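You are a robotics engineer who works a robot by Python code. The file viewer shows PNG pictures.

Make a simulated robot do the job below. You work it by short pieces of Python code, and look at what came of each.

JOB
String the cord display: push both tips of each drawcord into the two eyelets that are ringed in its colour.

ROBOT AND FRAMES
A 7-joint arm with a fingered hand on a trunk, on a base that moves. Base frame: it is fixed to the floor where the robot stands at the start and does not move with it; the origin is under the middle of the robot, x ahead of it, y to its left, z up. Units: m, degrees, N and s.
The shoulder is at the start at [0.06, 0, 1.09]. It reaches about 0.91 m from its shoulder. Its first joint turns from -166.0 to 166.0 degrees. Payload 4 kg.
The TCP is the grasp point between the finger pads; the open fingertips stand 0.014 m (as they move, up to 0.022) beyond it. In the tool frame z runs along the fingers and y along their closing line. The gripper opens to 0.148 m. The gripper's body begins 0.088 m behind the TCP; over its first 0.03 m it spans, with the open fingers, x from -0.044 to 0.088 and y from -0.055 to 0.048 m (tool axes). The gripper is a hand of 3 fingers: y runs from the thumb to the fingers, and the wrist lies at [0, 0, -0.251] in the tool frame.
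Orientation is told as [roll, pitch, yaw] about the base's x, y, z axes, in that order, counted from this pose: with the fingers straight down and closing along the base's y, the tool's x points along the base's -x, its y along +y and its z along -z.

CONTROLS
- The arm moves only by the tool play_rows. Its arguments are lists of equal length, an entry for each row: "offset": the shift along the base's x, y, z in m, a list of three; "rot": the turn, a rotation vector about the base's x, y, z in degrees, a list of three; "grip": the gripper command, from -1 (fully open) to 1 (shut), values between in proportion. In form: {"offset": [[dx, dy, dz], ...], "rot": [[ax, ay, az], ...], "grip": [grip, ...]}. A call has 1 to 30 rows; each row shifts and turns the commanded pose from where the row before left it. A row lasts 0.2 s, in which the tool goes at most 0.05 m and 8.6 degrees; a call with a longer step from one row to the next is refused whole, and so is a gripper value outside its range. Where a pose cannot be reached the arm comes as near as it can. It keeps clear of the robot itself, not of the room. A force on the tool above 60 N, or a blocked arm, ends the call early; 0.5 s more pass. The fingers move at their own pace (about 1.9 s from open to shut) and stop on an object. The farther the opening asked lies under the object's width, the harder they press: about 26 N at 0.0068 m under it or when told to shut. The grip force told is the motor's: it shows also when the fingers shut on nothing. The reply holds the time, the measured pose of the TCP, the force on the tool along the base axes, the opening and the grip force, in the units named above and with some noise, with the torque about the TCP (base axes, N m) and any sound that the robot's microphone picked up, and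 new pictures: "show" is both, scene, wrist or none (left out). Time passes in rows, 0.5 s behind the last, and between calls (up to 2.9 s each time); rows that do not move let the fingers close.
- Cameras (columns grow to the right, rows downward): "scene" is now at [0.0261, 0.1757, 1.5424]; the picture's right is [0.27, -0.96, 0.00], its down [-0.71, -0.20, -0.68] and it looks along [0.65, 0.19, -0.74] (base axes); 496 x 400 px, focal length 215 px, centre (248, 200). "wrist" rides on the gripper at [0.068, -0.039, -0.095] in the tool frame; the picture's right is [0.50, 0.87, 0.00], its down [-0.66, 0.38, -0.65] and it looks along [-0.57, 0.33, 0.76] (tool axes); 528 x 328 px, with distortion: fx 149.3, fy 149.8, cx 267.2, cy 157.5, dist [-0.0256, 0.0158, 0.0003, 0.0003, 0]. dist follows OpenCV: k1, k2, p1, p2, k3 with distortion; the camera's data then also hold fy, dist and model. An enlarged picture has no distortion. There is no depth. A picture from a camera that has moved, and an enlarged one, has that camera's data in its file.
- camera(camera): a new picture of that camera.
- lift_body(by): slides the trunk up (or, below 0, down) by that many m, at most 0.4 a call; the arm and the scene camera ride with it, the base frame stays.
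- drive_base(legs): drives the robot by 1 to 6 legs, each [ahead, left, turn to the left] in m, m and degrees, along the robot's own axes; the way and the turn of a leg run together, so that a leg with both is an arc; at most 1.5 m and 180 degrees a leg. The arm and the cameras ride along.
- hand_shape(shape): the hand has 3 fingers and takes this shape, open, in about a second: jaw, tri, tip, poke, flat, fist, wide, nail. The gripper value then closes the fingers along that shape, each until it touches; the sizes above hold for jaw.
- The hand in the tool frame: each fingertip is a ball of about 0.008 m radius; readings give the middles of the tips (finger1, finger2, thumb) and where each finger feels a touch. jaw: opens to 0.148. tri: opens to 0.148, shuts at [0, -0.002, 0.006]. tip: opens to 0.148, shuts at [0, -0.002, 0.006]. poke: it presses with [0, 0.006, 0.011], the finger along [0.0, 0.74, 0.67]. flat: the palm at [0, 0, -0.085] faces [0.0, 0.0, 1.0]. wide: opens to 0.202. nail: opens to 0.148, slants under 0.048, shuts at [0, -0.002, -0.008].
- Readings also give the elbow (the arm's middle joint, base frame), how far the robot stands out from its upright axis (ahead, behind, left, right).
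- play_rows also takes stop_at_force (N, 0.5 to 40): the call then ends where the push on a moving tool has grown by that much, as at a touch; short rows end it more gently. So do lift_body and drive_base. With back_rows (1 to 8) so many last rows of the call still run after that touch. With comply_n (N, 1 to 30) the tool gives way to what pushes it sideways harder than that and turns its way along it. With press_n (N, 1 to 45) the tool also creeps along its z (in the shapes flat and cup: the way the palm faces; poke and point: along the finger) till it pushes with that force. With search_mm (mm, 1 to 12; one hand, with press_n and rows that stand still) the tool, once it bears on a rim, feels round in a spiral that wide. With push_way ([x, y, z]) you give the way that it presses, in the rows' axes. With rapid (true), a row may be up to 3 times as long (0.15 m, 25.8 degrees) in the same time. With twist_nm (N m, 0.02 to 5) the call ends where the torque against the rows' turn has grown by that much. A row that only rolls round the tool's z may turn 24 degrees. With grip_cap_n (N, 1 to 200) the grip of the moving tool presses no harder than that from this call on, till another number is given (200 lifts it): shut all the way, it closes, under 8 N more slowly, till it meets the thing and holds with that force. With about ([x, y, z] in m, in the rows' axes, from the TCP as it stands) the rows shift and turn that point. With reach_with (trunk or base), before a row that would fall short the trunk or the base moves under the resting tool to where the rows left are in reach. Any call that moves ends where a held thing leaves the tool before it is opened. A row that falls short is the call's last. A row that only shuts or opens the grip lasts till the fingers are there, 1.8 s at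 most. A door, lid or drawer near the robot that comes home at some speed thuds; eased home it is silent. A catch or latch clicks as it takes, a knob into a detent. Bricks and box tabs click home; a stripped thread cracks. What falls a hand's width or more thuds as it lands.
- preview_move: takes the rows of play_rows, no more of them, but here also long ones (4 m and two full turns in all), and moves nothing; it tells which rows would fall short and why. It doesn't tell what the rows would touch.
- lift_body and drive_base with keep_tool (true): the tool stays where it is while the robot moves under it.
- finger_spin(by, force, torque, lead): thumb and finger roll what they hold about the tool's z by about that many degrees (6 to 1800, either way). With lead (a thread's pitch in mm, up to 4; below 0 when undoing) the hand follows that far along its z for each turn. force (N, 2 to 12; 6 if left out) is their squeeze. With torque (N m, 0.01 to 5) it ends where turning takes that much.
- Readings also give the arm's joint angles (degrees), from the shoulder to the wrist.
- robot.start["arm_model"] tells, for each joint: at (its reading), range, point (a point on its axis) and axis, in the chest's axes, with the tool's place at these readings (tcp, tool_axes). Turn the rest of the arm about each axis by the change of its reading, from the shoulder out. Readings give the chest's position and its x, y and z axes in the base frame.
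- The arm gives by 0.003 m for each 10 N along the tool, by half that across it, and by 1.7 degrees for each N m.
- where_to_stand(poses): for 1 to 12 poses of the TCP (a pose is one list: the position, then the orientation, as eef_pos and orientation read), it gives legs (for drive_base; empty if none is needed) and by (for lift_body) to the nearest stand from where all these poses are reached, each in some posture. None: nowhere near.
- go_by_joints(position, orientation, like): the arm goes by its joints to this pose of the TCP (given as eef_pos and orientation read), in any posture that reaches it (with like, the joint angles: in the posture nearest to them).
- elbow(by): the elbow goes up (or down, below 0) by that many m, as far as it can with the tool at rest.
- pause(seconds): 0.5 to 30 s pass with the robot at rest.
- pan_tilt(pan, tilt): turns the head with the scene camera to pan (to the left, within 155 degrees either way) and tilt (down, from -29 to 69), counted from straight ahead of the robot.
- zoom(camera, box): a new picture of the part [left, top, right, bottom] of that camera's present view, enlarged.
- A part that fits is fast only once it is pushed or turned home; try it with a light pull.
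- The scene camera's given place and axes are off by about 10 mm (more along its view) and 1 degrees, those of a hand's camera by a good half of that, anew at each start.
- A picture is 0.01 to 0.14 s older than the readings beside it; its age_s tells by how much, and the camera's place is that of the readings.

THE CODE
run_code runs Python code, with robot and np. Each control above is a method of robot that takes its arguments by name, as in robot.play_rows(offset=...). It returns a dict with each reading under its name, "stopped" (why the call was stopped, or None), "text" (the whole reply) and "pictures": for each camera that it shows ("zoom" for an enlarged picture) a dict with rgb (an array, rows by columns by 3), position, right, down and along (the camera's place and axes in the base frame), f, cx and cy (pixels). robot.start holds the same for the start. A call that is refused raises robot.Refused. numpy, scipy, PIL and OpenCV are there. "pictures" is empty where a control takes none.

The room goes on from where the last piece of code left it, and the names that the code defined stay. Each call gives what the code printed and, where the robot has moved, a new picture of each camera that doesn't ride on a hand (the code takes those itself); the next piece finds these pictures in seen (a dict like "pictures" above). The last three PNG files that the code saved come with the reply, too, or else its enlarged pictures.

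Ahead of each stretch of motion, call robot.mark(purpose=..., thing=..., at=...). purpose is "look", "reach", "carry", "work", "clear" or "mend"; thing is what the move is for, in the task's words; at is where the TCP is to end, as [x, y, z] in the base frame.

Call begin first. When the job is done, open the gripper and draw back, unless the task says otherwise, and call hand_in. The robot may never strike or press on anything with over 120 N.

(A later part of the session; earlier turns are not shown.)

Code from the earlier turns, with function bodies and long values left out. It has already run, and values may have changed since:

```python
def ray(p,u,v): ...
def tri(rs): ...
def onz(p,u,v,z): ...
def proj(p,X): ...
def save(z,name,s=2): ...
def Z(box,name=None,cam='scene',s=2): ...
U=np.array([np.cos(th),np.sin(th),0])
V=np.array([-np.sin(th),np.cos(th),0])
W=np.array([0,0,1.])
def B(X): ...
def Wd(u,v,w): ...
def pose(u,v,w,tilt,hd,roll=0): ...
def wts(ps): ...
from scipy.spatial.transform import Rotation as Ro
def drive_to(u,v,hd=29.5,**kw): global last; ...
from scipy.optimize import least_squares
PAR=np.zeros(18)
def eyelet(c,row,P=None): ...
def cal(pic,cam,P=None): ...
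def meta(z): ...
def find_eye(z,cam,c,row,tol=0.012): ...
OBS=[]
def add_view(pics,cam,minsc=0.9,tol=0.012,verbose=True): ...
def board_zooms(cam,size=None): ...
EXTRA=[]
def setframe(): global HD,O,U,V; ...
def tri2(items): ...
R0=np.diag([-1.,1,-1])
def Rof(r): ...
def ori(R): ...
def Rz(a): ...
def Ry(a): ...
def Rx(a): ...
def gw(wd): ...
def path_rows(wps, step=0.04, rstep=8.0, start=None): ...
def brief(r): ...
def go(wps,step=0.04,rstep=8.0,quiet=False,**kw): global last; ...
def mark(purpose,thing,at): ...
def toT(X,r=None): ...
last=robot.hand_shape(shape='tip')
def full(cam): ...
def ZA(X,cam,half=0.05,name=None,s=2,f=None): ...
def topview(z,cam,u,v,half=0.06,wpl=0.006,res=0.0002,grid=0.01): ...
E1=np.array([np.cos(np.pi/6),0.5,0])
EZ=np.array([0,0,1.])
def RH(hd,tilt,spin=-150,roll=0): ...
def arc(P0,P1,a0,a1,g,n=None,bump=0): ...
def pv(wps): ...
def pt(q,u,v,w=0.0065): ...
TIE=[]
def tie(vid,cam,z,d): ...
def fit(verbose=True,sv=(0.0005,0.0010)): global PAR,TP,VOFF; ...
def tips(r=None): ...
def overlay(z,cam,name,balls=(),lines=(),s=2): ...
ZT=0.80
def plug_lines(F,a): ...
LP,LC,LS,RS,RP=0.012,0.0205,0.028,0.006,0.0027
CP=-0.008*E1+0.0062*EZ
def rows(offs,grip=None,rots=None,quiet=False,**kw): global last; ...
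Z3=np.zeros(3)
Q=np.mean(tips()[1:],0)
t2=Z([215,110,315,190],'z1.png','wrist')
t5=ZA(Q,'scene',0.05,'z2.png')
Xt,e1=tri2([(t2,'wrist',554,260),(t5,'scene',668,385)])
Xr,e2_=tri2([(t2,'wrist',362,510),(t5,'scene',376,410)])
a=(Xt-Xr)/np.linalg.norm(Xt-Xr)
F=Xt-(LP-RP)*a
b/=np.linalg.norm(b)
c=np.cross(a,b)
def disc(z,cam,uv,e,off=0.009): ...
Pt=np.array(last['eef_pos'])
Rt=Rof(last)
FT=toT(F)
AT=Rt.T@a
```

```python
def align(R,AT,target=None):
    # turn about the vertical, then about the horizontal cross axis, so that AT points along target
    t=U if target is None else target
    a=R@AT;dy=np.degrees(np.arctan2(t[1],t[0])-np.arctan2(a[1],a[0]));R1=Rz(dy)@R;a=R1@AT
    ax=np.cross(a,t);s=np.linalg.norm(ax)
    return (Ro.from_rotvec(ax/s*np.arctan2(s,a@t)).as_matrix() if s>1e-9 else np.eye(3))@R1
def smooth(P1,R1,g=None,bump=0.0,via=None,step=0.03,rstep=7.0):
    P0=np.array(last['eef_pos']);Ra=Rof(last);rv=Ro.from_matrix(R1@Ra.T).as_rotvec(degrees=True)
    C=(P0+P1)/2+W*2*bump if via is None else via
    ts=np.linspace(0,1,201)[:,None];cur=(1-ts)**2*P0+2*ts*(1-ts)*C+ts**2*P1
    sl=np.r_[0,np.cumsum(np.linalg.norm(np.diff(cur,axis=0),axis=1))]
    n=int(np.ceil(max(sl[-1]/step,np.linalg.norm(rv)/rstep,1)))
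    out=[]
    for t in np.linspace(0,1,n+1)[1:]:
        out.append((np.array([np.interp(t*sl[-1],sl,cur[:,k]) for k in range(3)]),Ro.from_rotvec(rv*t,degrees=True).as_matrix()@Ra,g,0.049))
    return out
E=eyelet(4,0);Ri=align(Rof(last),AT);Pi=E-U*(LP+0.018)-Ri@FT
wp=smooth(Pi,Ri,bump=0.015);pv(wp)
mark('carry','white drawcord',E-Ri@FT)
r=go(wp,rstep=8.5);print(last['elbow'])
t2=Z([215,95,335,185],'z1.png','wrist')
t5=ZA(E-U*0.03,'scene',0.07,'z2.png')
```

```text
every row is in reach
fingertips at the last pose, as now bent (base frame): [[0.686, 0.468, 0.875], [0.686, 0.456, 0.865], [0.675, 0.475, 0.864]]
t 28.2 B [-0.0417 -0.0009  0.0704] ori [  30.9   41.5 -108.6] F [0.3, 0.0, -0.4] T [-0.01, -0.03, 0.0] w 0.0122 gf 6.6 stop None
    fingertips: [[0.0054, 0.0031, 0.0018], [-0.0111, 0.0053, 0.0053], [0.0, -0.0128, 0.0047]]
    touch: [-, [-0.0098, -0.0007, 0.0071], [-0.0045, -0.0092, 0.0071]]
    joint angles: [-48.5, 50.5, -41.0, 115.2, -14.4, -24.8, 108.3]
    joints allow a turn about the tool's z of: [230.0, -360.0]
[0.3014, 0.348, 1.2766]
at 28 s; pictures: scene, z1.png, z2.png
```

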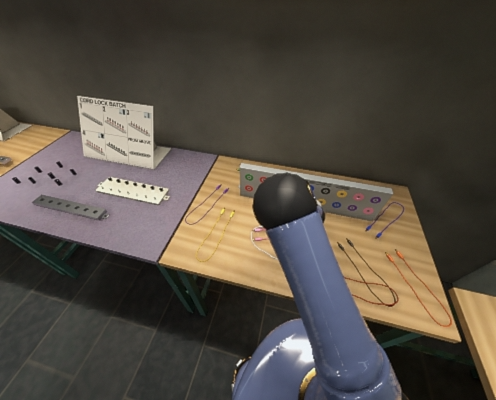

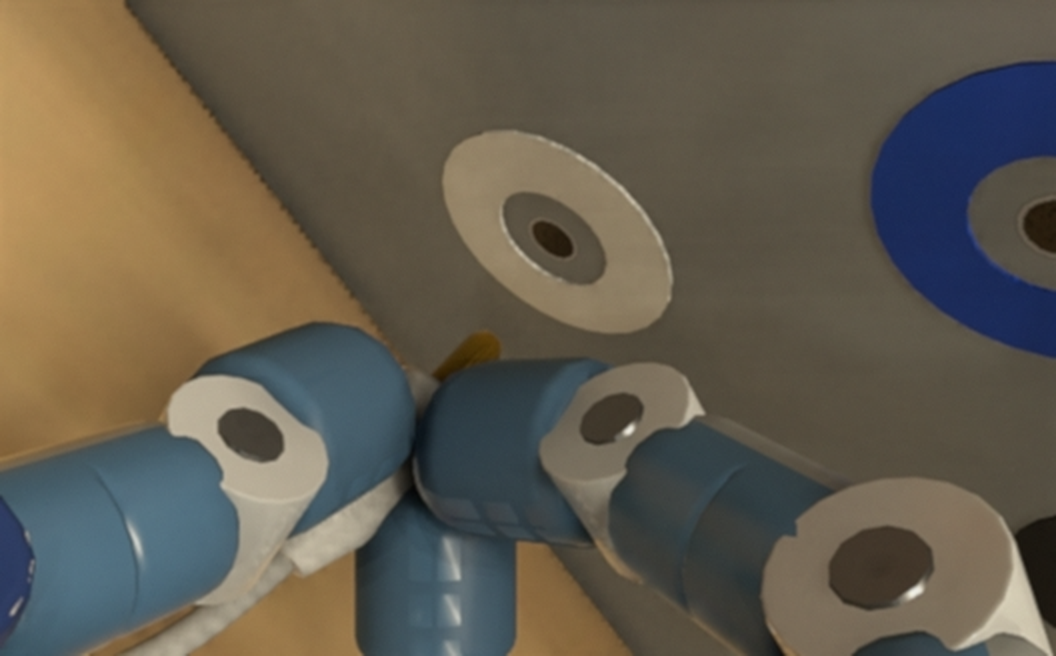

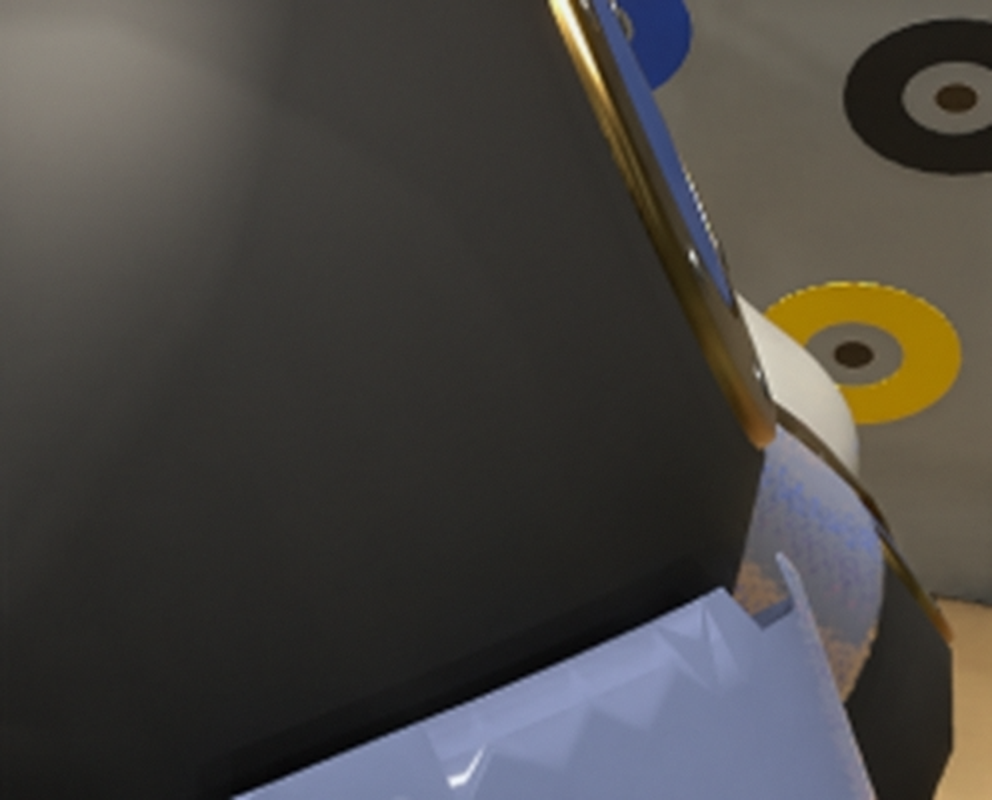

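```python
def wrist_board(verbose=True):
    pics=[Z([150,40,390,190],None,'wrist'),Z([300,30,528,200],None,'wrist'),Z([0,0,528,328],None,'wrist')]
    return add_view(pics,'wrist',verbose=verbose,tol=0.006),pics
g,pics=wrist_board()
fit()
def held(r=None):
    r=last if r is None else r
    Rt=Rof(r);return np.array(r['eef_pos'])+Rt@FT,Rt@AT
def eye_lines(E):
    t=np.linspace(0,2*np.pi,25)[:,None];return [E+0.003*(np.cos(t)*V+np.sin(t)*W)]
E=eyelet(4,0)
t2=Z([235,110,315,180],None,'wrist')
overlay(t2,'wrist','z1.png',lines=plug_lines(*held())+eye_lines(E));save(pics[2],'z2.png')
print(B(held()[0]))
```

```text
wrist 7 [(3, 0, 0.98, [-2.2, 0.1]), (4, 0, 0.98, [-1.9, 0.1]), (4, 1, 0.97, [-2.1, -0.3]), (5, 1, 0.98, [-1.8, -0.5]), (4, 0, 0.98, [-1.8, 0.1]), (4, 1, 0.98, [-2.1, -0.3]), (5, 1, 0.98, [-1.8, -0.5]), (3, 0, 0.95, [-2.2, 0.2]), (4, 0, 0.9, [-1.8, 0.5]), (4, 1, 0.98, [-2.1, -0.2]), (5, 1, 0.94, [-1.7, -0.5])]
board [0.7195 0.4879 0.8571] 30.78 [0.06207 0.06505] sd [0.8 0.4 1.6 1.7 0.1 0.1]
scene [-10.6  -3.5  20.6] [-0.65  0.85 -0.14] sd [1.1 1.3 1.4 1.4 1.4 1.3]
wrist [ 0.5 -7.5 -0.4] [ 0.45  0.67 -0.18] sd [0.8 0.7 1.3 1.  1.2 1.3]
rms mm 0.04273853232425292 tie 0.4918479981187689
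views {4: [-0.4, -0.5, -0.4, 0.2, -0.5, 0.2], 5: [-0.1, -0.1, -0.1, -0.1, 0.2, -0.0], 6: [0.1, 0.1, 0.1, 0.8, 0.1, 0.0], 7: [0.1, -0.0, -0.3, -0.3, 0.4, -0.5]}
[-0.02973881  0.00153397  0.05924034]
at 28 s; pictures: z1.png, z2.png
```

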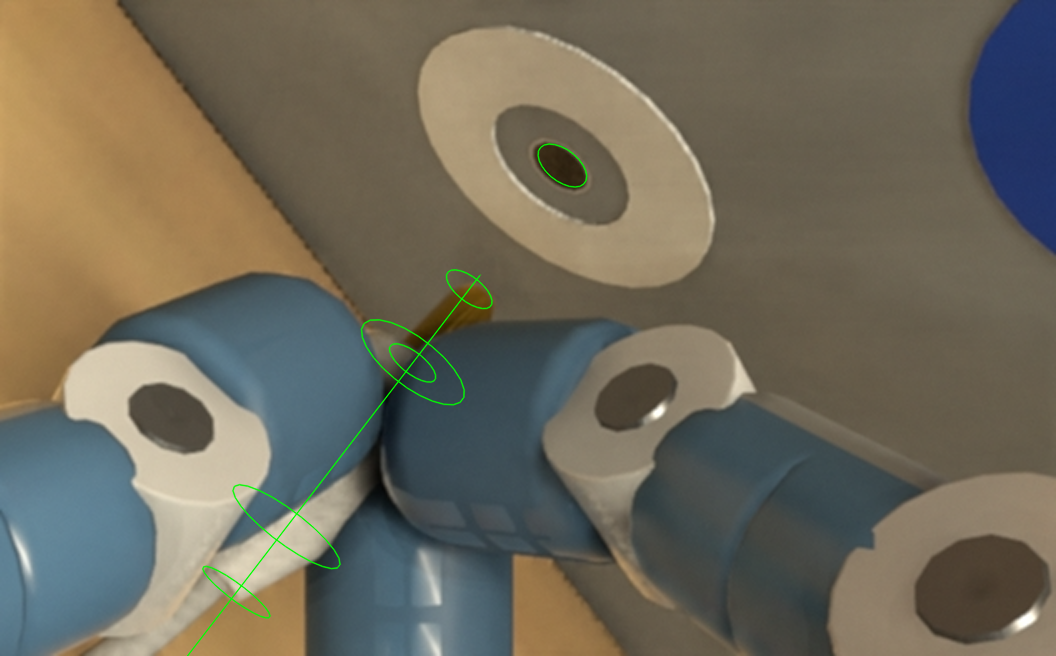

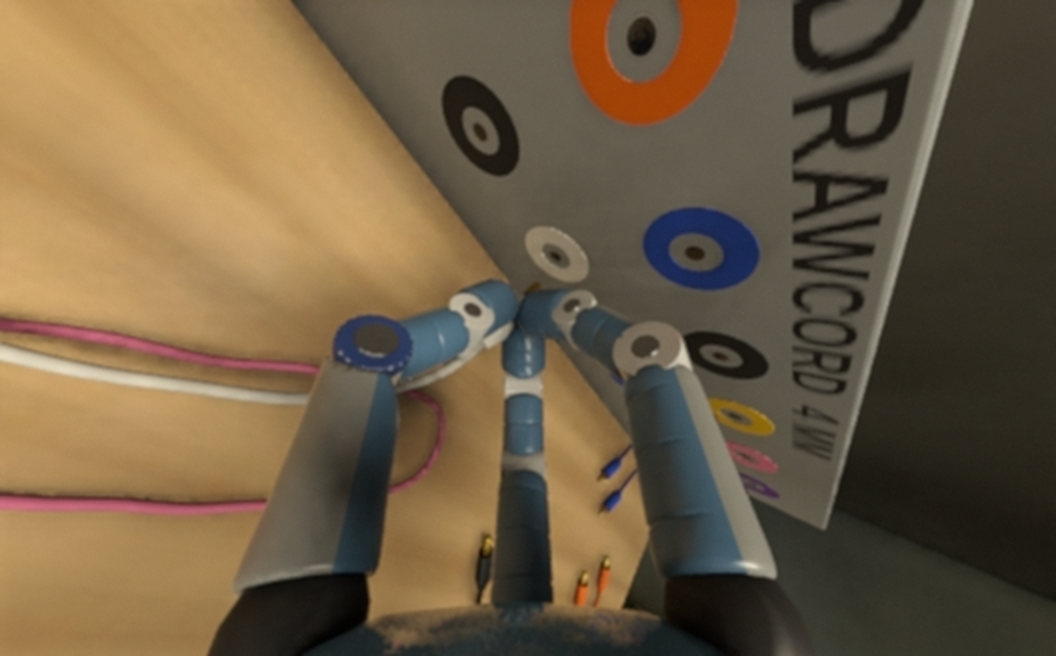

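```python
LOG=[]
def tips_T(r=None): return np.array((last if r is None else r)['fingertips'])
def inhand(z,tip,rear,lat0=None,verbose=True):
    # tip: centre of the pin's round end, rear: centre of the cord exit (pixels in the 2x picture)
    q=cal(z,'wrist');Rt=Rof(last)
    # tool frame taken from the picture's own camera data, so reading noise drops out
    M=np.array([z['right'],z['down'],z['along']]).T;Rt=M@CT.T;Pt=np.array(z['position'])-Rt@CAMT
    rs=[]
    for uv in(tip,rear):
        o,d=ray(q,uv[0]/2,uv[1]/2);rs.append((Rt.T@(o-Pt),Rt.T@d))
    T=tips_T();mid=T[1:].mean(0);n=np.cross(E1,EZ)
    def res(x):
        A=rs[0][0]+x[0]*rs[0][1];Bq=rs[1][0]+x[1]*rs[1][1];a=(A-Bq)/np.linalg.norm(A-Bq)
        c=Bq+a*((mid-Bq)@a)
        return [(np.linalg.norm(A-Bq)-(LS+LP-RP))/0.0003,((c-mid)@n-(lat0 or 0))/0.0005]
    s=least_squares(res,[0.15,0.12],x_scale=0.001);x=s.x
    A=rs[0][0]+x[0]*rs[0][1];Bq=rs[1][0]+x[1]*rs[1][1];a=(A-Bq)/np.linalg.norm(A-Bq);F=A-(LP-RP)*a
    if verbose:
        b=n-a*(a@n);b/=np.linalg.norm(b);c=np.cross(a,b);c*=np.sign(c@E1)
        print('FT',F.round(4),'AT',a.round(3),'pitch',np.degrees(np.arctan2(a@EZ,a@E1)).round(1),'yaw',np.degrees(np.arcsin(a@n)).round(1),'tips',[np.round([(t-F)@a,(t-F)@b,(t-F)@c],4).tolist() for t in T])
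    return F,a
# camera mount in the tool frame, from several readings
z=pics[2];M=np.array([z['right'],z['down'],z['along']]).T
print(Rof(last).T@M,Rof(last).T@(z['position']-np.array(last['eef_pos'])))
w0=OBS[[o[1] for o in OBS].index('wrist')][2];M0=np.array([w0['right'],w0['down'],w0['along']]).T
print(R0.T@M0)
```

```text
[[ 0.49921066 -0.65524297 -0.56687804]
 [ 0.86640234  0.37941349  0.32469591]
 [ 0.00236887 -0.65314795  0.75711147]] [ 0.06734799 -0.03699346 -0.09507824]
[[ 5.001e-01 -6.549e-01 -5.666e-01]
 [ 8.660e-01  3.781e-01  3.273e-01]
 [-1.000e-04 -6.544e-01  7.563e-01]]
at 28 s; pictures: none, as the robot has not moved
```

```python
CT=np.array([[0.5,0.866,0],[-0.6549,0.3781,-0.6544],[-0.5666,0.3273,0.7563]]).T
uu,_,vv=np.linalg.svd(CT);CT=uu@vv;CAMT=np.array([0.0678,-0.0390,-0.0951])
def tool_from(z):
    M=np.array([z['right'],z['down'],z['along']]).T;uu,_,vv=np.linalg.svd(M);Rt=uu@vv@CT.T
    return np.array(z['position'])-Rt@CAMT,Rt
for z in pics+[t2,full('wrist'),full('wrist')]:
    P_,R_=tool_from(z);print(P_.round(4),ori(R_).round(2),z['age_s'])
print(last['eef_pos'],last['orientation'])
r=robot.camera(camera='wrist');print(r['text'],r['taken'])
```

```text
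[0.6833 0.4647 0.8706] [  30.7    41.53 -108.65] 0.094
[0.6833 0.4647 0.8706] [  30.7    41.53 -108.65] 0.094
[0.6833 0.4647 0.8706] [  30.7    41.53 -108.65] 0.094
[0.6833 0.4647 0.8706] [  30.7    41.53 -108.65] 0.094
[0.6833 0.4647 0.8706] [  30.7    41.53 -108.65] 0.094
[0.6833 0.4647 0.8706] [  30.7    41.53 -108.65] 0.094
[0.6821, 0.466, 0.8704] [30.9, 41.5, -108.6]
taken
at 28 s; pictures: none, as the robot has not moved
```

```python
def sync():
    global last
    z=full('wrist');P_,R_=tool_from(z);last=dict(last);last['eef_pos']=P_.tolist();last['orientation']=ori(R_).tolist();return z
sync()
FT,AT=inhand(t2,(471,302),(232,582))
overlay(t2,'wrist','z2.png',[(t,0.008) for t in tips()],lines=plug_lines(*held())+eye_lines(E))
F,a=held();print(B(F),'hd',np.degrees(np.arctan2(a@V,a@U)),'pitch',np.degrees(np.arcsin(a[2])))
```

```text
FT [-0.001  -0.0012  0.0206] AT [0.608 0.344 0.715] pitch 45.7 yaw 0.4 tips [[-0.0081, -0.0005, 0.0187], [-0.0148, -0.0106, 0.0068], [-0.0147, 0.0106, 0.0076]]
[-0.02819513 -0.0011142   0.05620993] hd -0.9572634273400796 pitch 4.256002127673205
at 28 s; pictures: z2.png
```

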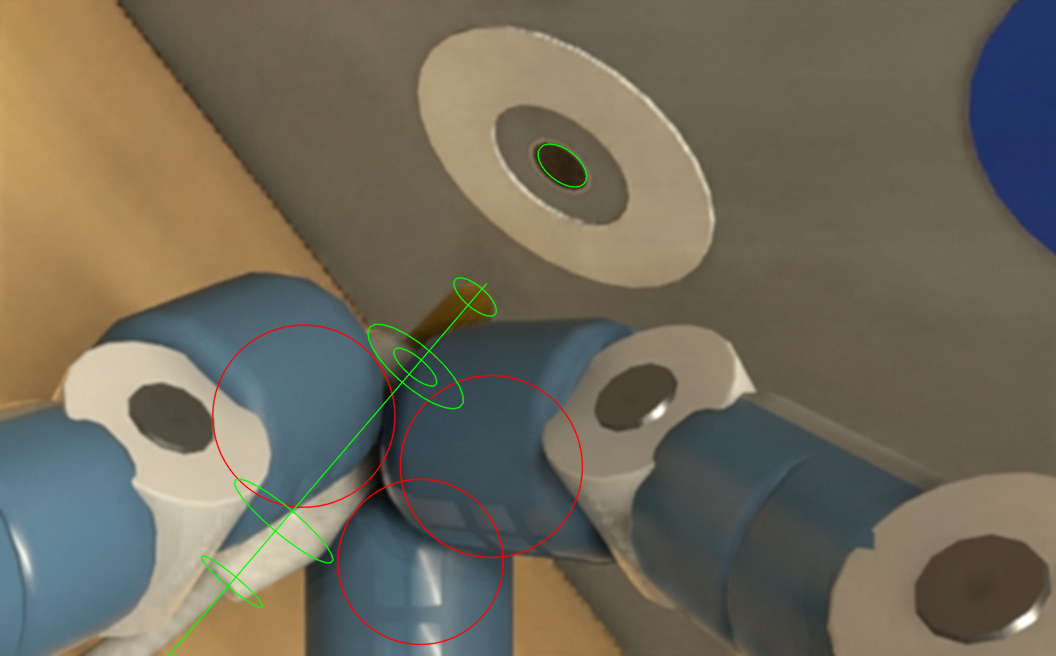

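```python
import inspect
def fit(verbose=True,sv=(0.0005,0.0010)):
    global PAR,VOFF,TP
    obs=OBS
    vids=sorted({o[0] for o in obs}|{t[0] for t in TIE});ix={v:i for i,v in enumerate(vids)}
    names=sorted({t[3] for t in TIE});ni={n:i for i,n in enumerate(names)};n0=18+6*len(vids)
    X0=[tri([ray(cal(t[2],t[1]),*t[4]) for t in TIE if t[3]==n])[0] for n in names]
    def res(x):
        P=x[:18];out=[];cache={}
        def cam_(vid,cam,m):
            if vid not in cache:
                Pv=P.copy();o=x[18+6*ix[vid]:24+6*ix[vid]]
                if cam=='scene':Pv[6:12]+=o
                else:Pv[12:18]+=o
                cache[vid]=cal(m,cam,Pv)
            q=dict(cache[vid]);q.update(f=m['f'],cx=m['cx'],cy=m['cy']);return q
        for vid,cam,m,c,row,uv in obs:
            q=cam_(vid,cam,m);E=eyelet(c,row,P);dist=(E-q['position'])@q['along']
            out+=list((proj(q,E)-uv)/m['f']*dist/0.0002)
        for vid,cam,m,n,uv in TIE:
            q=cam_(vid,cam,m);E=x[n0+3*ni[n]:n0+3*ni[n]+3];dist=(E-q['position'])@q['along']
            out+=list((proj(q,E)-uv)/m['f']*dist/0.0005)
        zs=np.array([x[n0+3*ni[n]+2] for n in names if not n.startswith('dip')]);out+=list((zs-0.806)/0.0006)
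        out+=list(P[6:9]/0.008)+list(P[9:12]/0.015)+list(P[12:15]/0.005)+list(P[15:18]/0.009)
        for i in range(len(vids)):
            o=x[18+6*i:24+6*i];out+=list(o[:3]/sv[0])+list(o[3:]/sv[1])
        for f in EXTRA: out+=list(f(P))
        return np.array(out)
    s=least_squares(res,np.r_[PAR,np.zeros(6*len(vids)),np.ravel(X0)],x_scale=0.001,loss='soft_l1',f_scale=3)
    PAR=s.x[:18].copy();VOFF={v:s.x[18+6*i:24+6*i] for v,i in ix.items()};TP={n:s.x[n0+3*i:n0+3*i+3] for n,i in ni.items()}
    setframe()
    if verbose:
        sd=np.sqrt(np.diag(np.linalg.inv(s.jac.T@s.jac)))
        print('board',PAR[:3].round(4),np.degrees(PAR[3]).round(2),PAR[4:6].round(5),'sd',(sd[:6]*1000).round(1))
        print('scene',(PAR[6:9]*1000).round(1),np.degrees(PAR[9:12]).round(2),'sd',(sd[6:12]*1000).round(1))
        print('wrist',(PAR[12:15]*1000).round(1),np.degrees(PAR[15:18]).round(2),'sd',(sd[12:18]*1000).round(1))
        print('rms mm',np.sqrt(np.mean(s.fun[:2*len(obs)]**2))*0.2,'tie',np.sqrt(np.mean(s.fun[2*len(obs):2*len(obs)+2*len(TIE)]**2))*0.5)
        print('views',{v:(o*1000).round(1).tolist() for v,o in list(VOFF.items())[-4:]})
fit()
E=eyelet(4,0)
FT,AT=inhand(t2,(471,302),(232,582))
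overlay(t2,'wrist','z2.png',[(t,0.008) for t in tips()],lines=plug_lines(*held())+eye_lines(E))
F,a=held();print(B(F),'hd',np.degrees(np.arctan2(a@V,a@U)),'pitch',np.degrees(np.arcsin(a[2])))
```

```text
board [0.7183 0.4876 0.8602] 30.71 [0.06196 0.06491] sd [0.5 0.4 0.5 1.5 0.1 0.1]
scene [-11.7  -4.7  19.4] [-0.63  0.9  -0.09] sd [1.  1.2 1.2 1.4 1.3 1.2]
wrist [ 2.  -6.4 -2.6] [ 0.42  0.63 -0.12] sd [0.4 0.4 0.7 1.  1.1 1.2]
rms mm 0.04447798415145111 tie 0.48887749485572296
views {4: [-0.4, -0.3, -0.4, 0.1, -0.5, 0.1], 5: [-0.1, -0.1, -0.1, -0.0, 0.3, -0.1], 6: [0.5, 0.1, 0.3, 0.6, 0.5, 0.3], 7: [-0.1, -0.2, -0.8, -0.3, 0.5, -0.6]}
FT [ 0.0003 -0.0004  0.018 ] AT [0.601 0.346 0.72 ] pitch 46.1 yaw 0.0 tips [[-0.0074, -0.0005, 0.0157], [-0.014, -0.0106, 0.0037], [-0.014, 0.0106, 0.0046]]
[-0.02801146 -0.00156856  0.05911425] hd -1.1916441701267284 pitch 3.8767498972799124
at 28 s; pictures: z2.png
```

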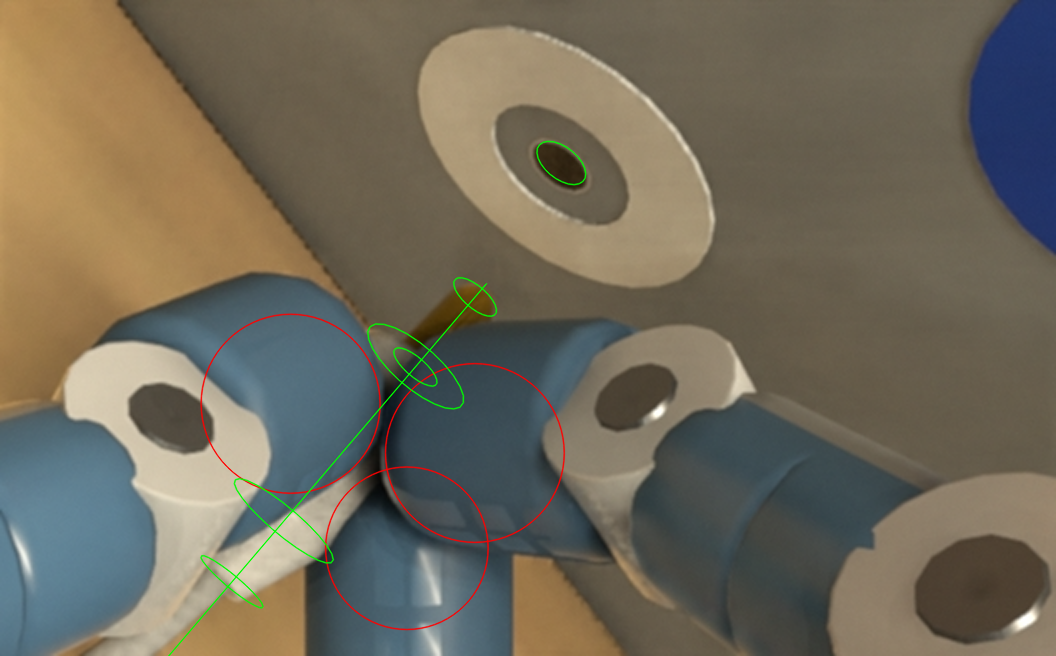

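```python
Ri=align(Rof(last),AT);Pi=E-U*(LP+0.002)-Ri@FT
mark('work','white drawcord',E-Ri@FT)
r=go([(Pi,Ri,None,0.008)]);sync()
t2=Z([240,115,310,170],None,'wrist')
overlay(t2,'wrist','z2.png',lines=plug_lines(*held())+eye_lines(E));save(t2,'z1.png')
F,a=held();print(B(F),B(E),'hd',np.degrees(np.arctan2(a@V,a@U)),'pitch',np.degrees(np.arcsin(a[2])))
```

```text
t 29.2 B [-0.0286  0.0016  0.0748] ori [  27.6   38.4 -109.1] F [0.1, 0.4, 0.5] T [-0.02, -0.01, -0.02] w 0.0107 gf 4.0 stop None
    fingertips: [[0.0054, 0.0031, 0.0018], [-0.0109, 0.0057, 0.0065], [0.0, -0.0128, 0.0047]]
    touch: [-, [-0.0084, 0.0006, 0.0082], [-0.0051, -0.0092, 0.0071]]
    joint angles: [-41.2, 47.1, -34.4, 110.1, -23.2, -17.5, 109.6]
    joints allow a turn about the tool's z of: [230.0, -360.0]
[-0.01476353  0.00206959  0.06205636] [0.       0.       0.060175] hd 0.3262141874595813 pitch -0.1400304980079141
at 29 s; pictures: scene, z2.png, z1.png
```

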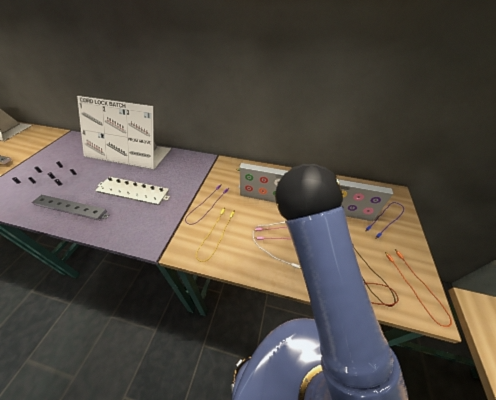

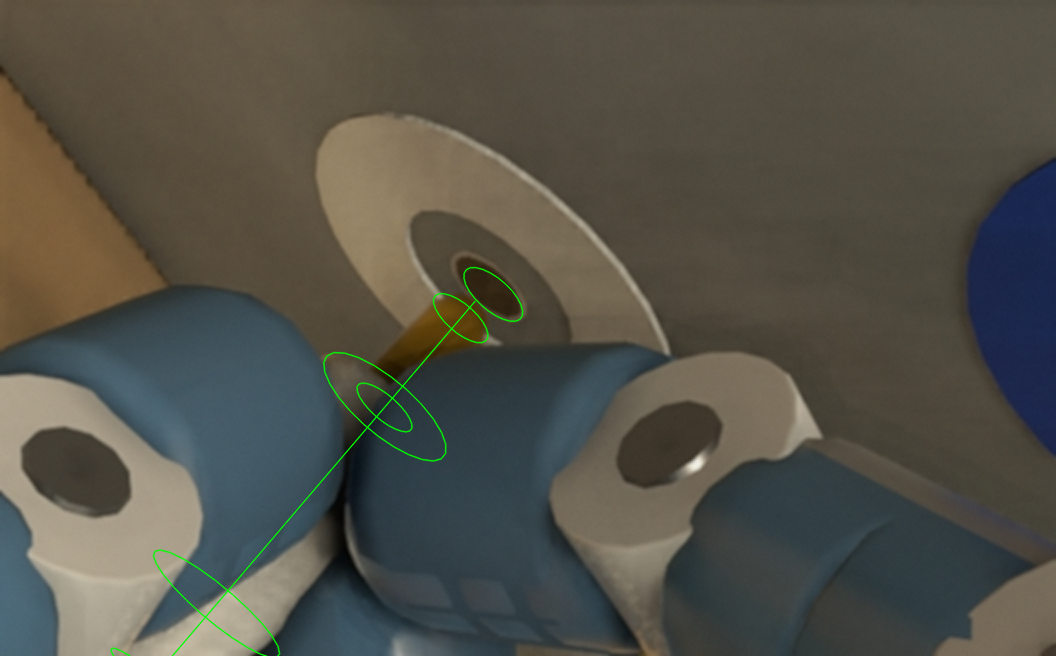

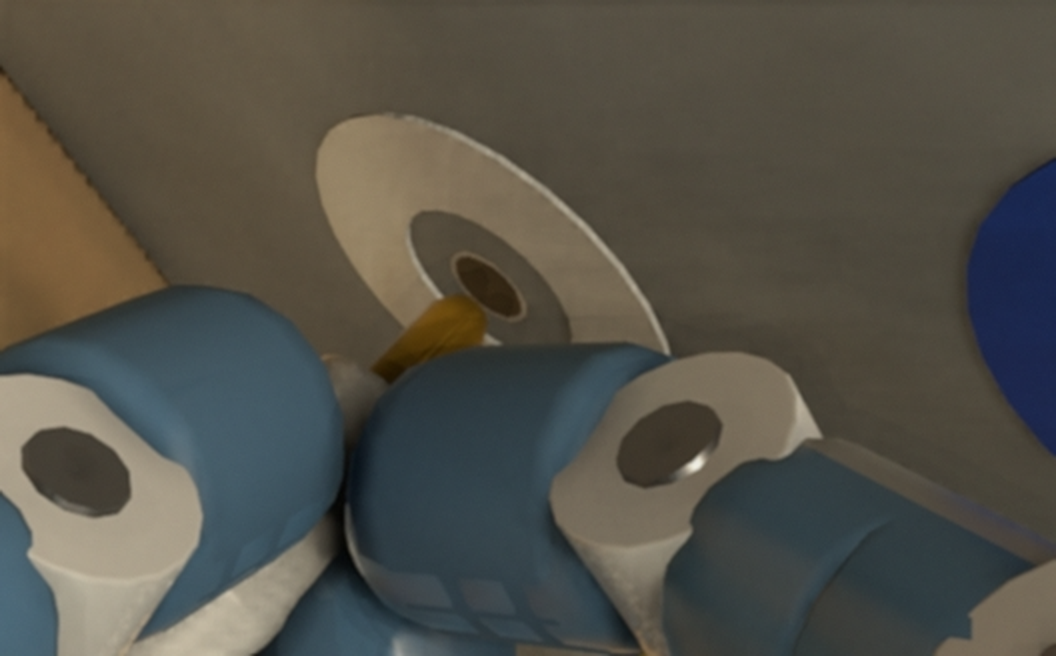

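```python
def locate(verbose=True,keep=True):
    # the tool's pose from the eyelets that the wrist camera sees now
    global last
    n0=len(OBS);pics=[Z([180,60,380,184],None,'wrist'),Z([300,30,528,200],None,'wrist'),Z([150,0,380,143],None,'wrist')]
    add_view(pics,'wrist',verbose=False,tol=0.004,minsc=0.93);obs=OBS[n0:]
    if not keep: del OBS[n0:]
    z=pics[0]
    def shifted(m,x):
        Rr=Ro.from_rotvec(x[3:]).as_matrix();q=dict(m);P_,_=tool_from(m)
        q['position']=P_+Rr@(np.array(m['position'])-P_)+x[:3]
        for k in('right','down','along'):q[k]=Rr@np.array(m[k])
        return q
    def res(x):
        out=[]
        for vid,cam,m,c,row,uv in obs:
            q=cal(shifted(m,x),'wrist');E_=eyelet(c,row);out+=list((proj(q,E_)-uv)/m['f']*((E_-q['position'])@q['along'])/0.00012)
        return np.r_[out,x[:3]/0.0008,x[3:]/0.002]
    s=least_squares(res,np.zeros(6),x_scale=0.001,loss='soft_l1',f_scale=2)
    P_,R_=tool_from(shifted(meta(z),s.x));last=dict(last);last['eef_pos']=P_.tolist();last['orientation']=ori(R_).tolist()
    if verbose: print('locate',sorted({(o[3],o[4]) for o in obs}),'shift',(np.array([s.x[:3]@U,s.x[:3]@V,s.x[2]])*1000).round(1),np.degrees(s.x[3:]).round(2),'rms',np.sqrt(np.mean(s.fun[:-6]**2)).round(2) if len(obs) else None)
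    return lambda zz: dict(shifted(meta(zz),s.x),rgb=zz['rgb'])
fx=locate()
t2=Z([235,115,315,185],None,'wrist')
overlay(fx(t2),'wrist','z2.png',lines=plug_lines(*held())+eye_lines(E))
F,a=held();print(B(F)-B(E))
```

```text
locate [(3, 0), (3, 1), (4, 1)] shift [-0.3 -0.5  0.2] [ 0.01 -0.04 -0.05] rms 0.22
[-0.01501719  0.00151274  0.00211316]
at 29 s; pictures: z2.png
```

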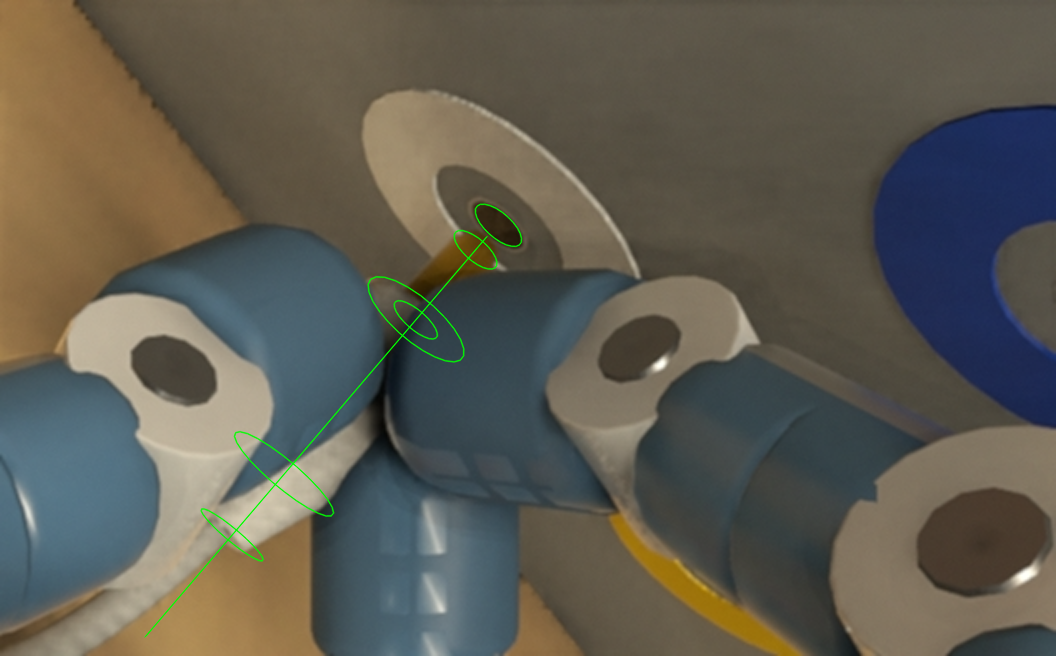

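```python
d=E-U*(LP+0.0015)-F
r=rows([d,Z3]+[U*0.002]*6,stop_at_force=4)
fx=locate();F,a=held();print(B(F)-B(E))
t2=Z([235,115,315,185],None,'wrist')
overlay(fx(t2),'wrist','z2.png',lines=plug_lines(*held())+eye_lines(E));save(t2,'z1.png')
```

```text
t 30.4 B [-0.0274  0.0017  0.073 ] ori [  27.5   38.4 -109. ] F [-0.2, -1.1, 0.2] T [0.05, 0.01, 0.0] w 0.0082 gf 0.0 stop stopped in row 4: the held thing left the tool; the commanded pose is now the measured one
    fingertips: [[0.01, 0.0056, 0.0058], [-0.0102, 0.0057, 0.006], [0.0004, -0.0138, 0.0062]]
    joint angles: [-40.6, 47.5, -34.1, 109.9, -23.2, -17.8, 109.5]
    joints allow a turn about the tool's z of: [230.0, -360.0]
    stopped in row 4: the held thing left the tool; the commanded pose is now the measured one
locate [(3, 0), (3, 1), (4, 1), (5, 0)] shift [-0.6 -0.8  0.5] [-0.06 -0.06 -0.13] rms 0.3
[-0.01386142 -0.00024168 -0.00018935]
at 30 s; pictures: scene, z2.png, z1.png
```

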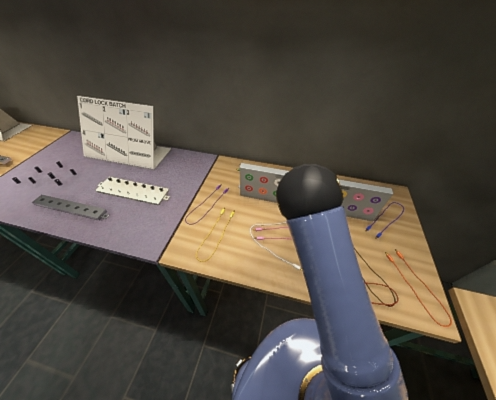

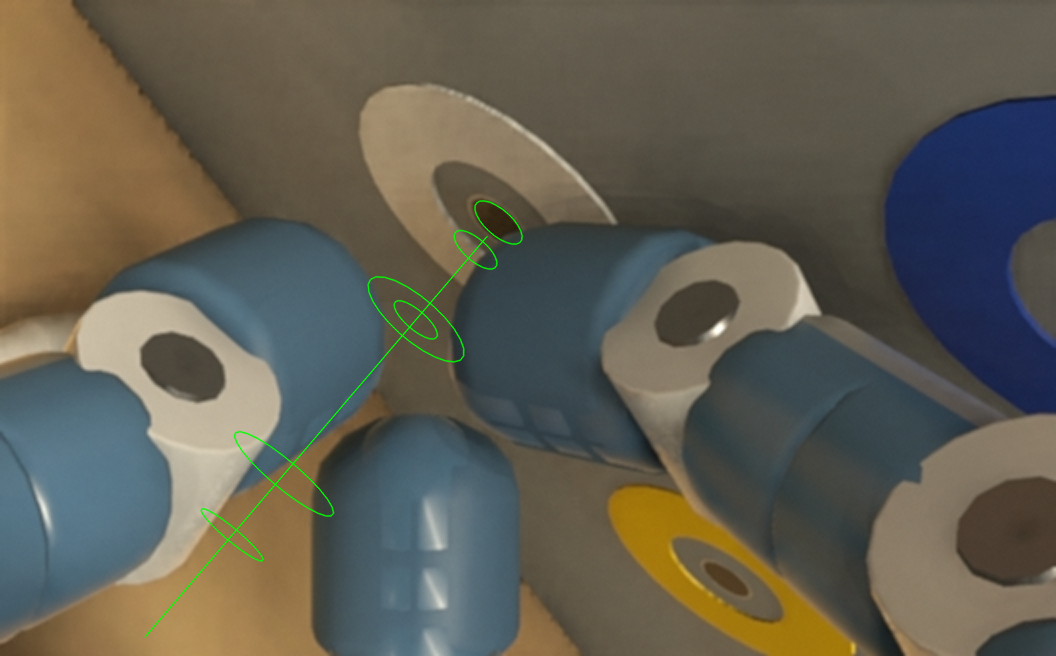

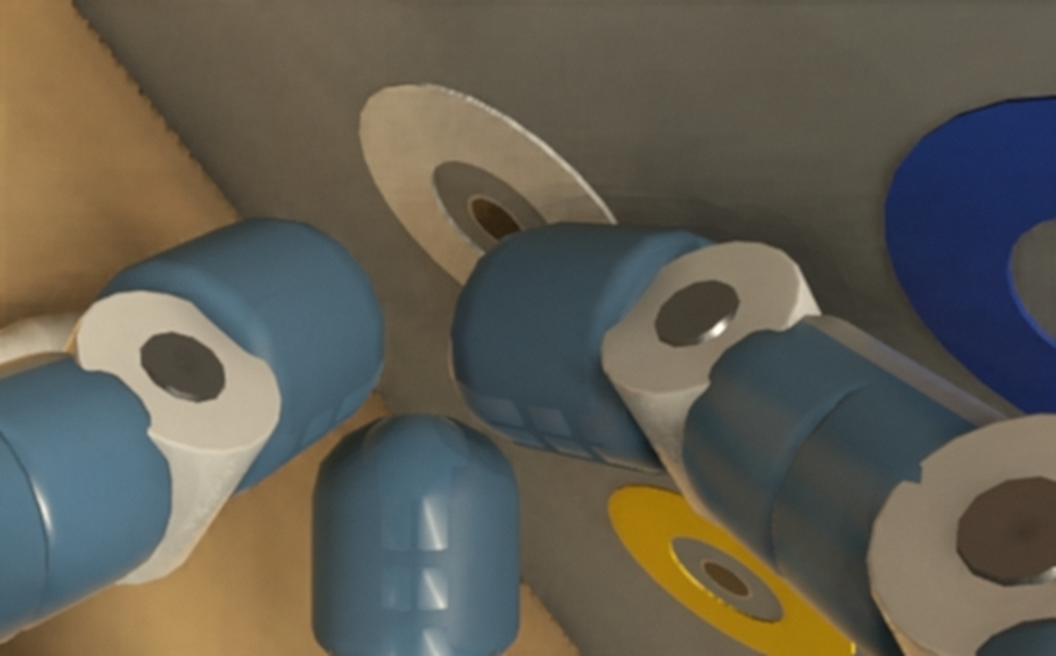

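```python
w=full('wrist');save(w,'z1.png')
zs=Z([235,205,320,275],'z2.png')
```

```text
at 30 s; pictures: z1.png, z2.png
```

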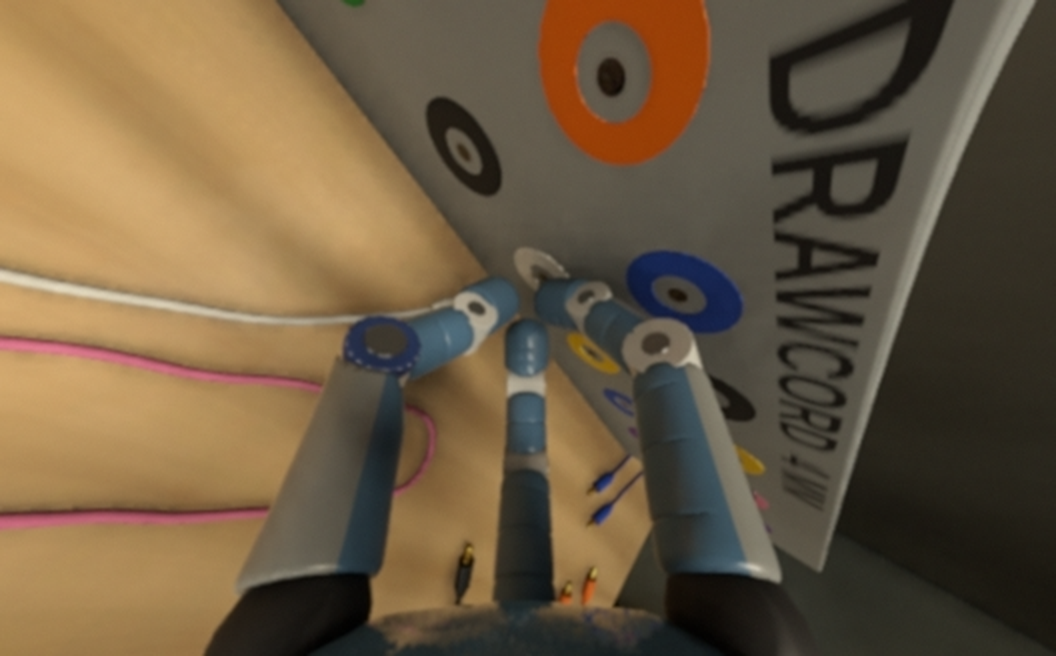

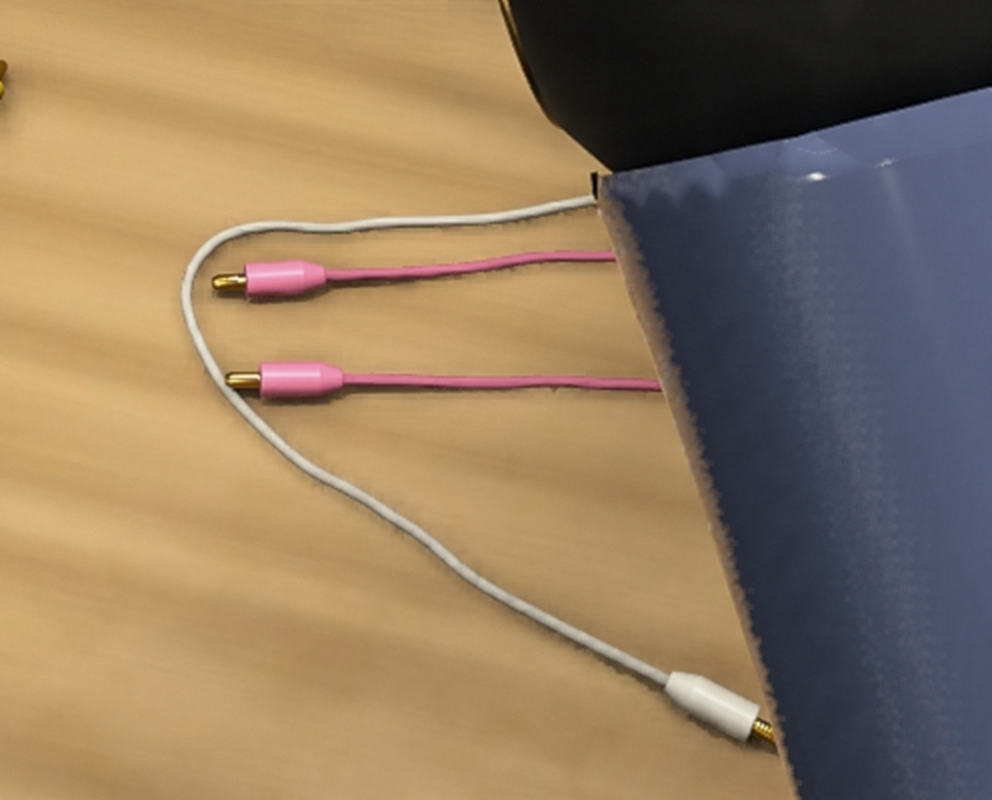

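```python
q=cal(w,'wrist')
for uv in[(200,316),(340,320),(425,312),(450,302)]: print(B(pt(q,*uv,0.004)).round(4))
R=RH(-25,55);P=Wd(-0.06,0.02,0.045)-R@CP
mark('mend','white drawcord',P)
r=go(smooth(P,R,gw(0.026)),rstep=8.5);fx=locate()
w=full('wrist');save(w,'z1.png')
t2=Z([190,110,330,210],'z2.png','wrist')
```

```text
[-0.1021  0.0702  0.004 ]
[-0.0736  0.036   0.004 ]
[-0.0433  0.009   0.004 ]
[-0.0292  0.0025  0.004 ]
t 31.7 B [-0.0616  0.0208  0.0576] ori [  34.8   45.  -129.7] F [1.0, 0.2, -0.5] T [-0.01, 0.03, 0.0] w 0.0254 gf 0.0 stop None
    fingertips: [[0.0171, 0.01, 0.0065], [-0.0189, 0.0101, 0.0067], [0.0005, -0.0222, 0.0059]]
    joint angles: [-71.5, 68.9, -57.0, 108.5, 15.8, -2.5, 119.9]
    joints allow a turn about the tool's z of: [130.0, -360.0]
locate [(3, 0), (4, 0), (4, 1), (5, 0), (5, 1), (6, 0)] shift [-0.2 -0.4  0.2] [-0.06  0.09 -0.07] rms 0.62
at 32 s; pictures: scene, z1.png, z2.png
```

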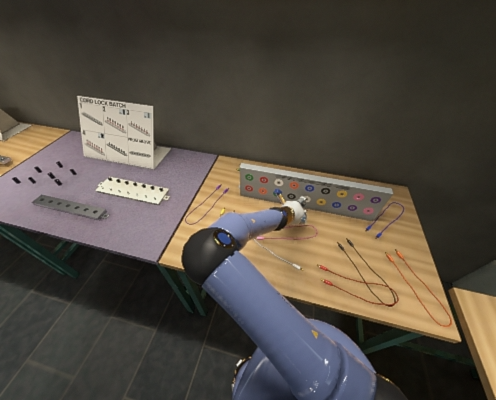

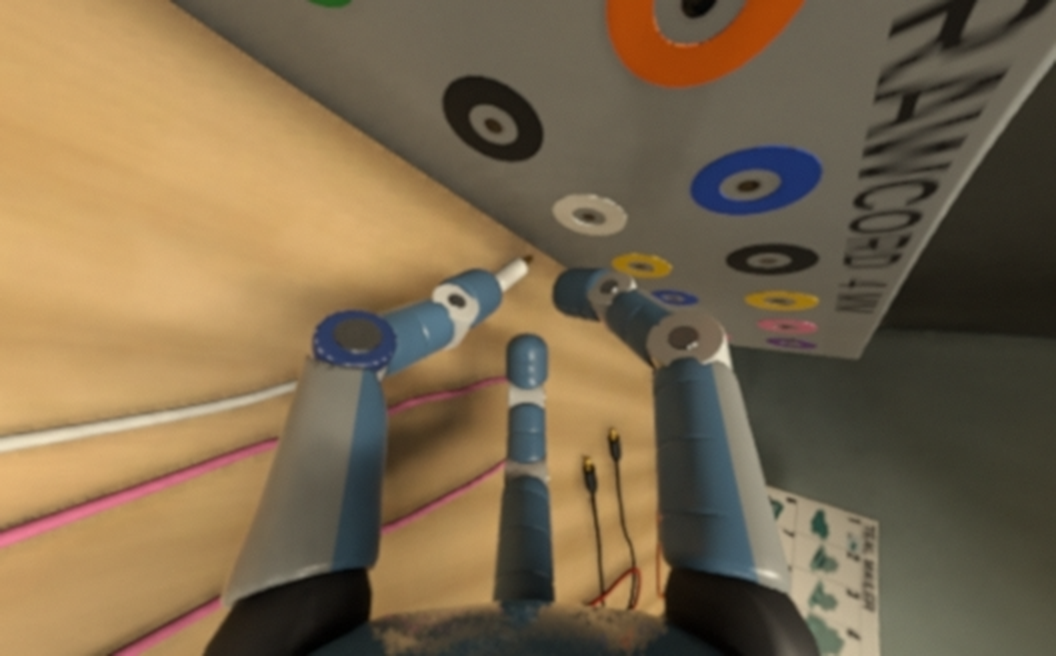

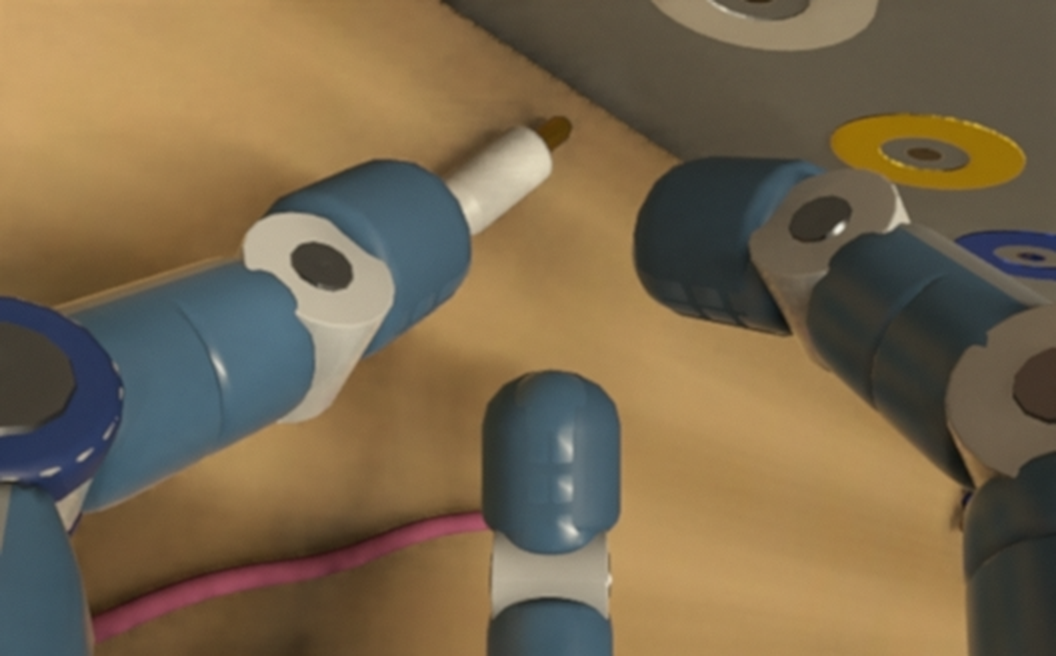

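```python
q=cal(fx(t2),'wrist')
def lying(z,cam,tip,rear,w=0.006):
    q=cal(z,cam);A=pt(q,*tip,w);Bq=pt(q,*rear,w);a=(A-Bq)/np.linalg.norm(A-Bq)
    L=np.linalg.norm(A-Bq);F=A-(LP-RP)*a
    hd=np.degrees(np.arctan2(a@V,a@U));print('F',B(F).round(4),'hd',round(hd,1),'len',round(L,4))
    return F,a,hd
F,a,hd=lying(fx(t2),'wrist',(559,129),(455,213))
overlay(fx(t2),'wrist','z2.png',lines=plug_lines(F,a))
def handpts(P,R,r=0.019):
    out={}
    for nm,e in(('f1',E1),('f2',np.array([-E1[0],E1[1],0])),('th',np.array([0,-1.,0]))):
        for j,(rr,z,rad) in dict(tip=(r+0.001,0.006,0.01),dip=(r+0.016,-0.011,0.012),pip=(r+0.029,-0.042,0.013)).items():
            out[nm+j]=(P+R@(rr*e+z*EZ),rad)
    out['cam']=(P+R@(CAMT+[0.004,-0.002,-0.008]),0.022);out['palm']=(P+R@(-0.11*EZ),0.052);out['wrist']=(P+R@(-0.251*EZ),0.06)
    return out
def clear(P,R,r=0.019):
    o={}
    for k,(X,rad) in handpts(P,R,r).items():
        b=B(X);d=np.linalg.norm(np.maximum(0,np.maximum(np.array([0,-0.291,-1])-b,b-np.array([0.026,0.291,0.176]))))-rad
        o[k]=round(d,3)
    return dict(sorted(o.items(),key=lambda x:x[1])[:4])
for tl in(55,58):
    R=RH(hd,tl);Q=F-0.017*a;Q[2]=ZT+0.009;print(B(Q),clear(Q-R@CP,R))
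```

```text
F [-0.0185 -0.0111  0.006 ] hd -37.4 len 0.0312
[-0.03197298 -0.00078885  0.009     ] {'f1tip': np.float64(0.009), 'f1dip': np.float64(0.012), 'thtip': np.float64(0.013), 'cam': np.float64(0.015)}
[-0.03197298 -0.00078885  0.009     ] {'f1tip': np.float64(0.01), 'thtip': np.float64(0.012), 'f1dip': np.float64(0.013), 'thdip': np.float64(0.017)}
at 32 s; pictures: z2.png
```

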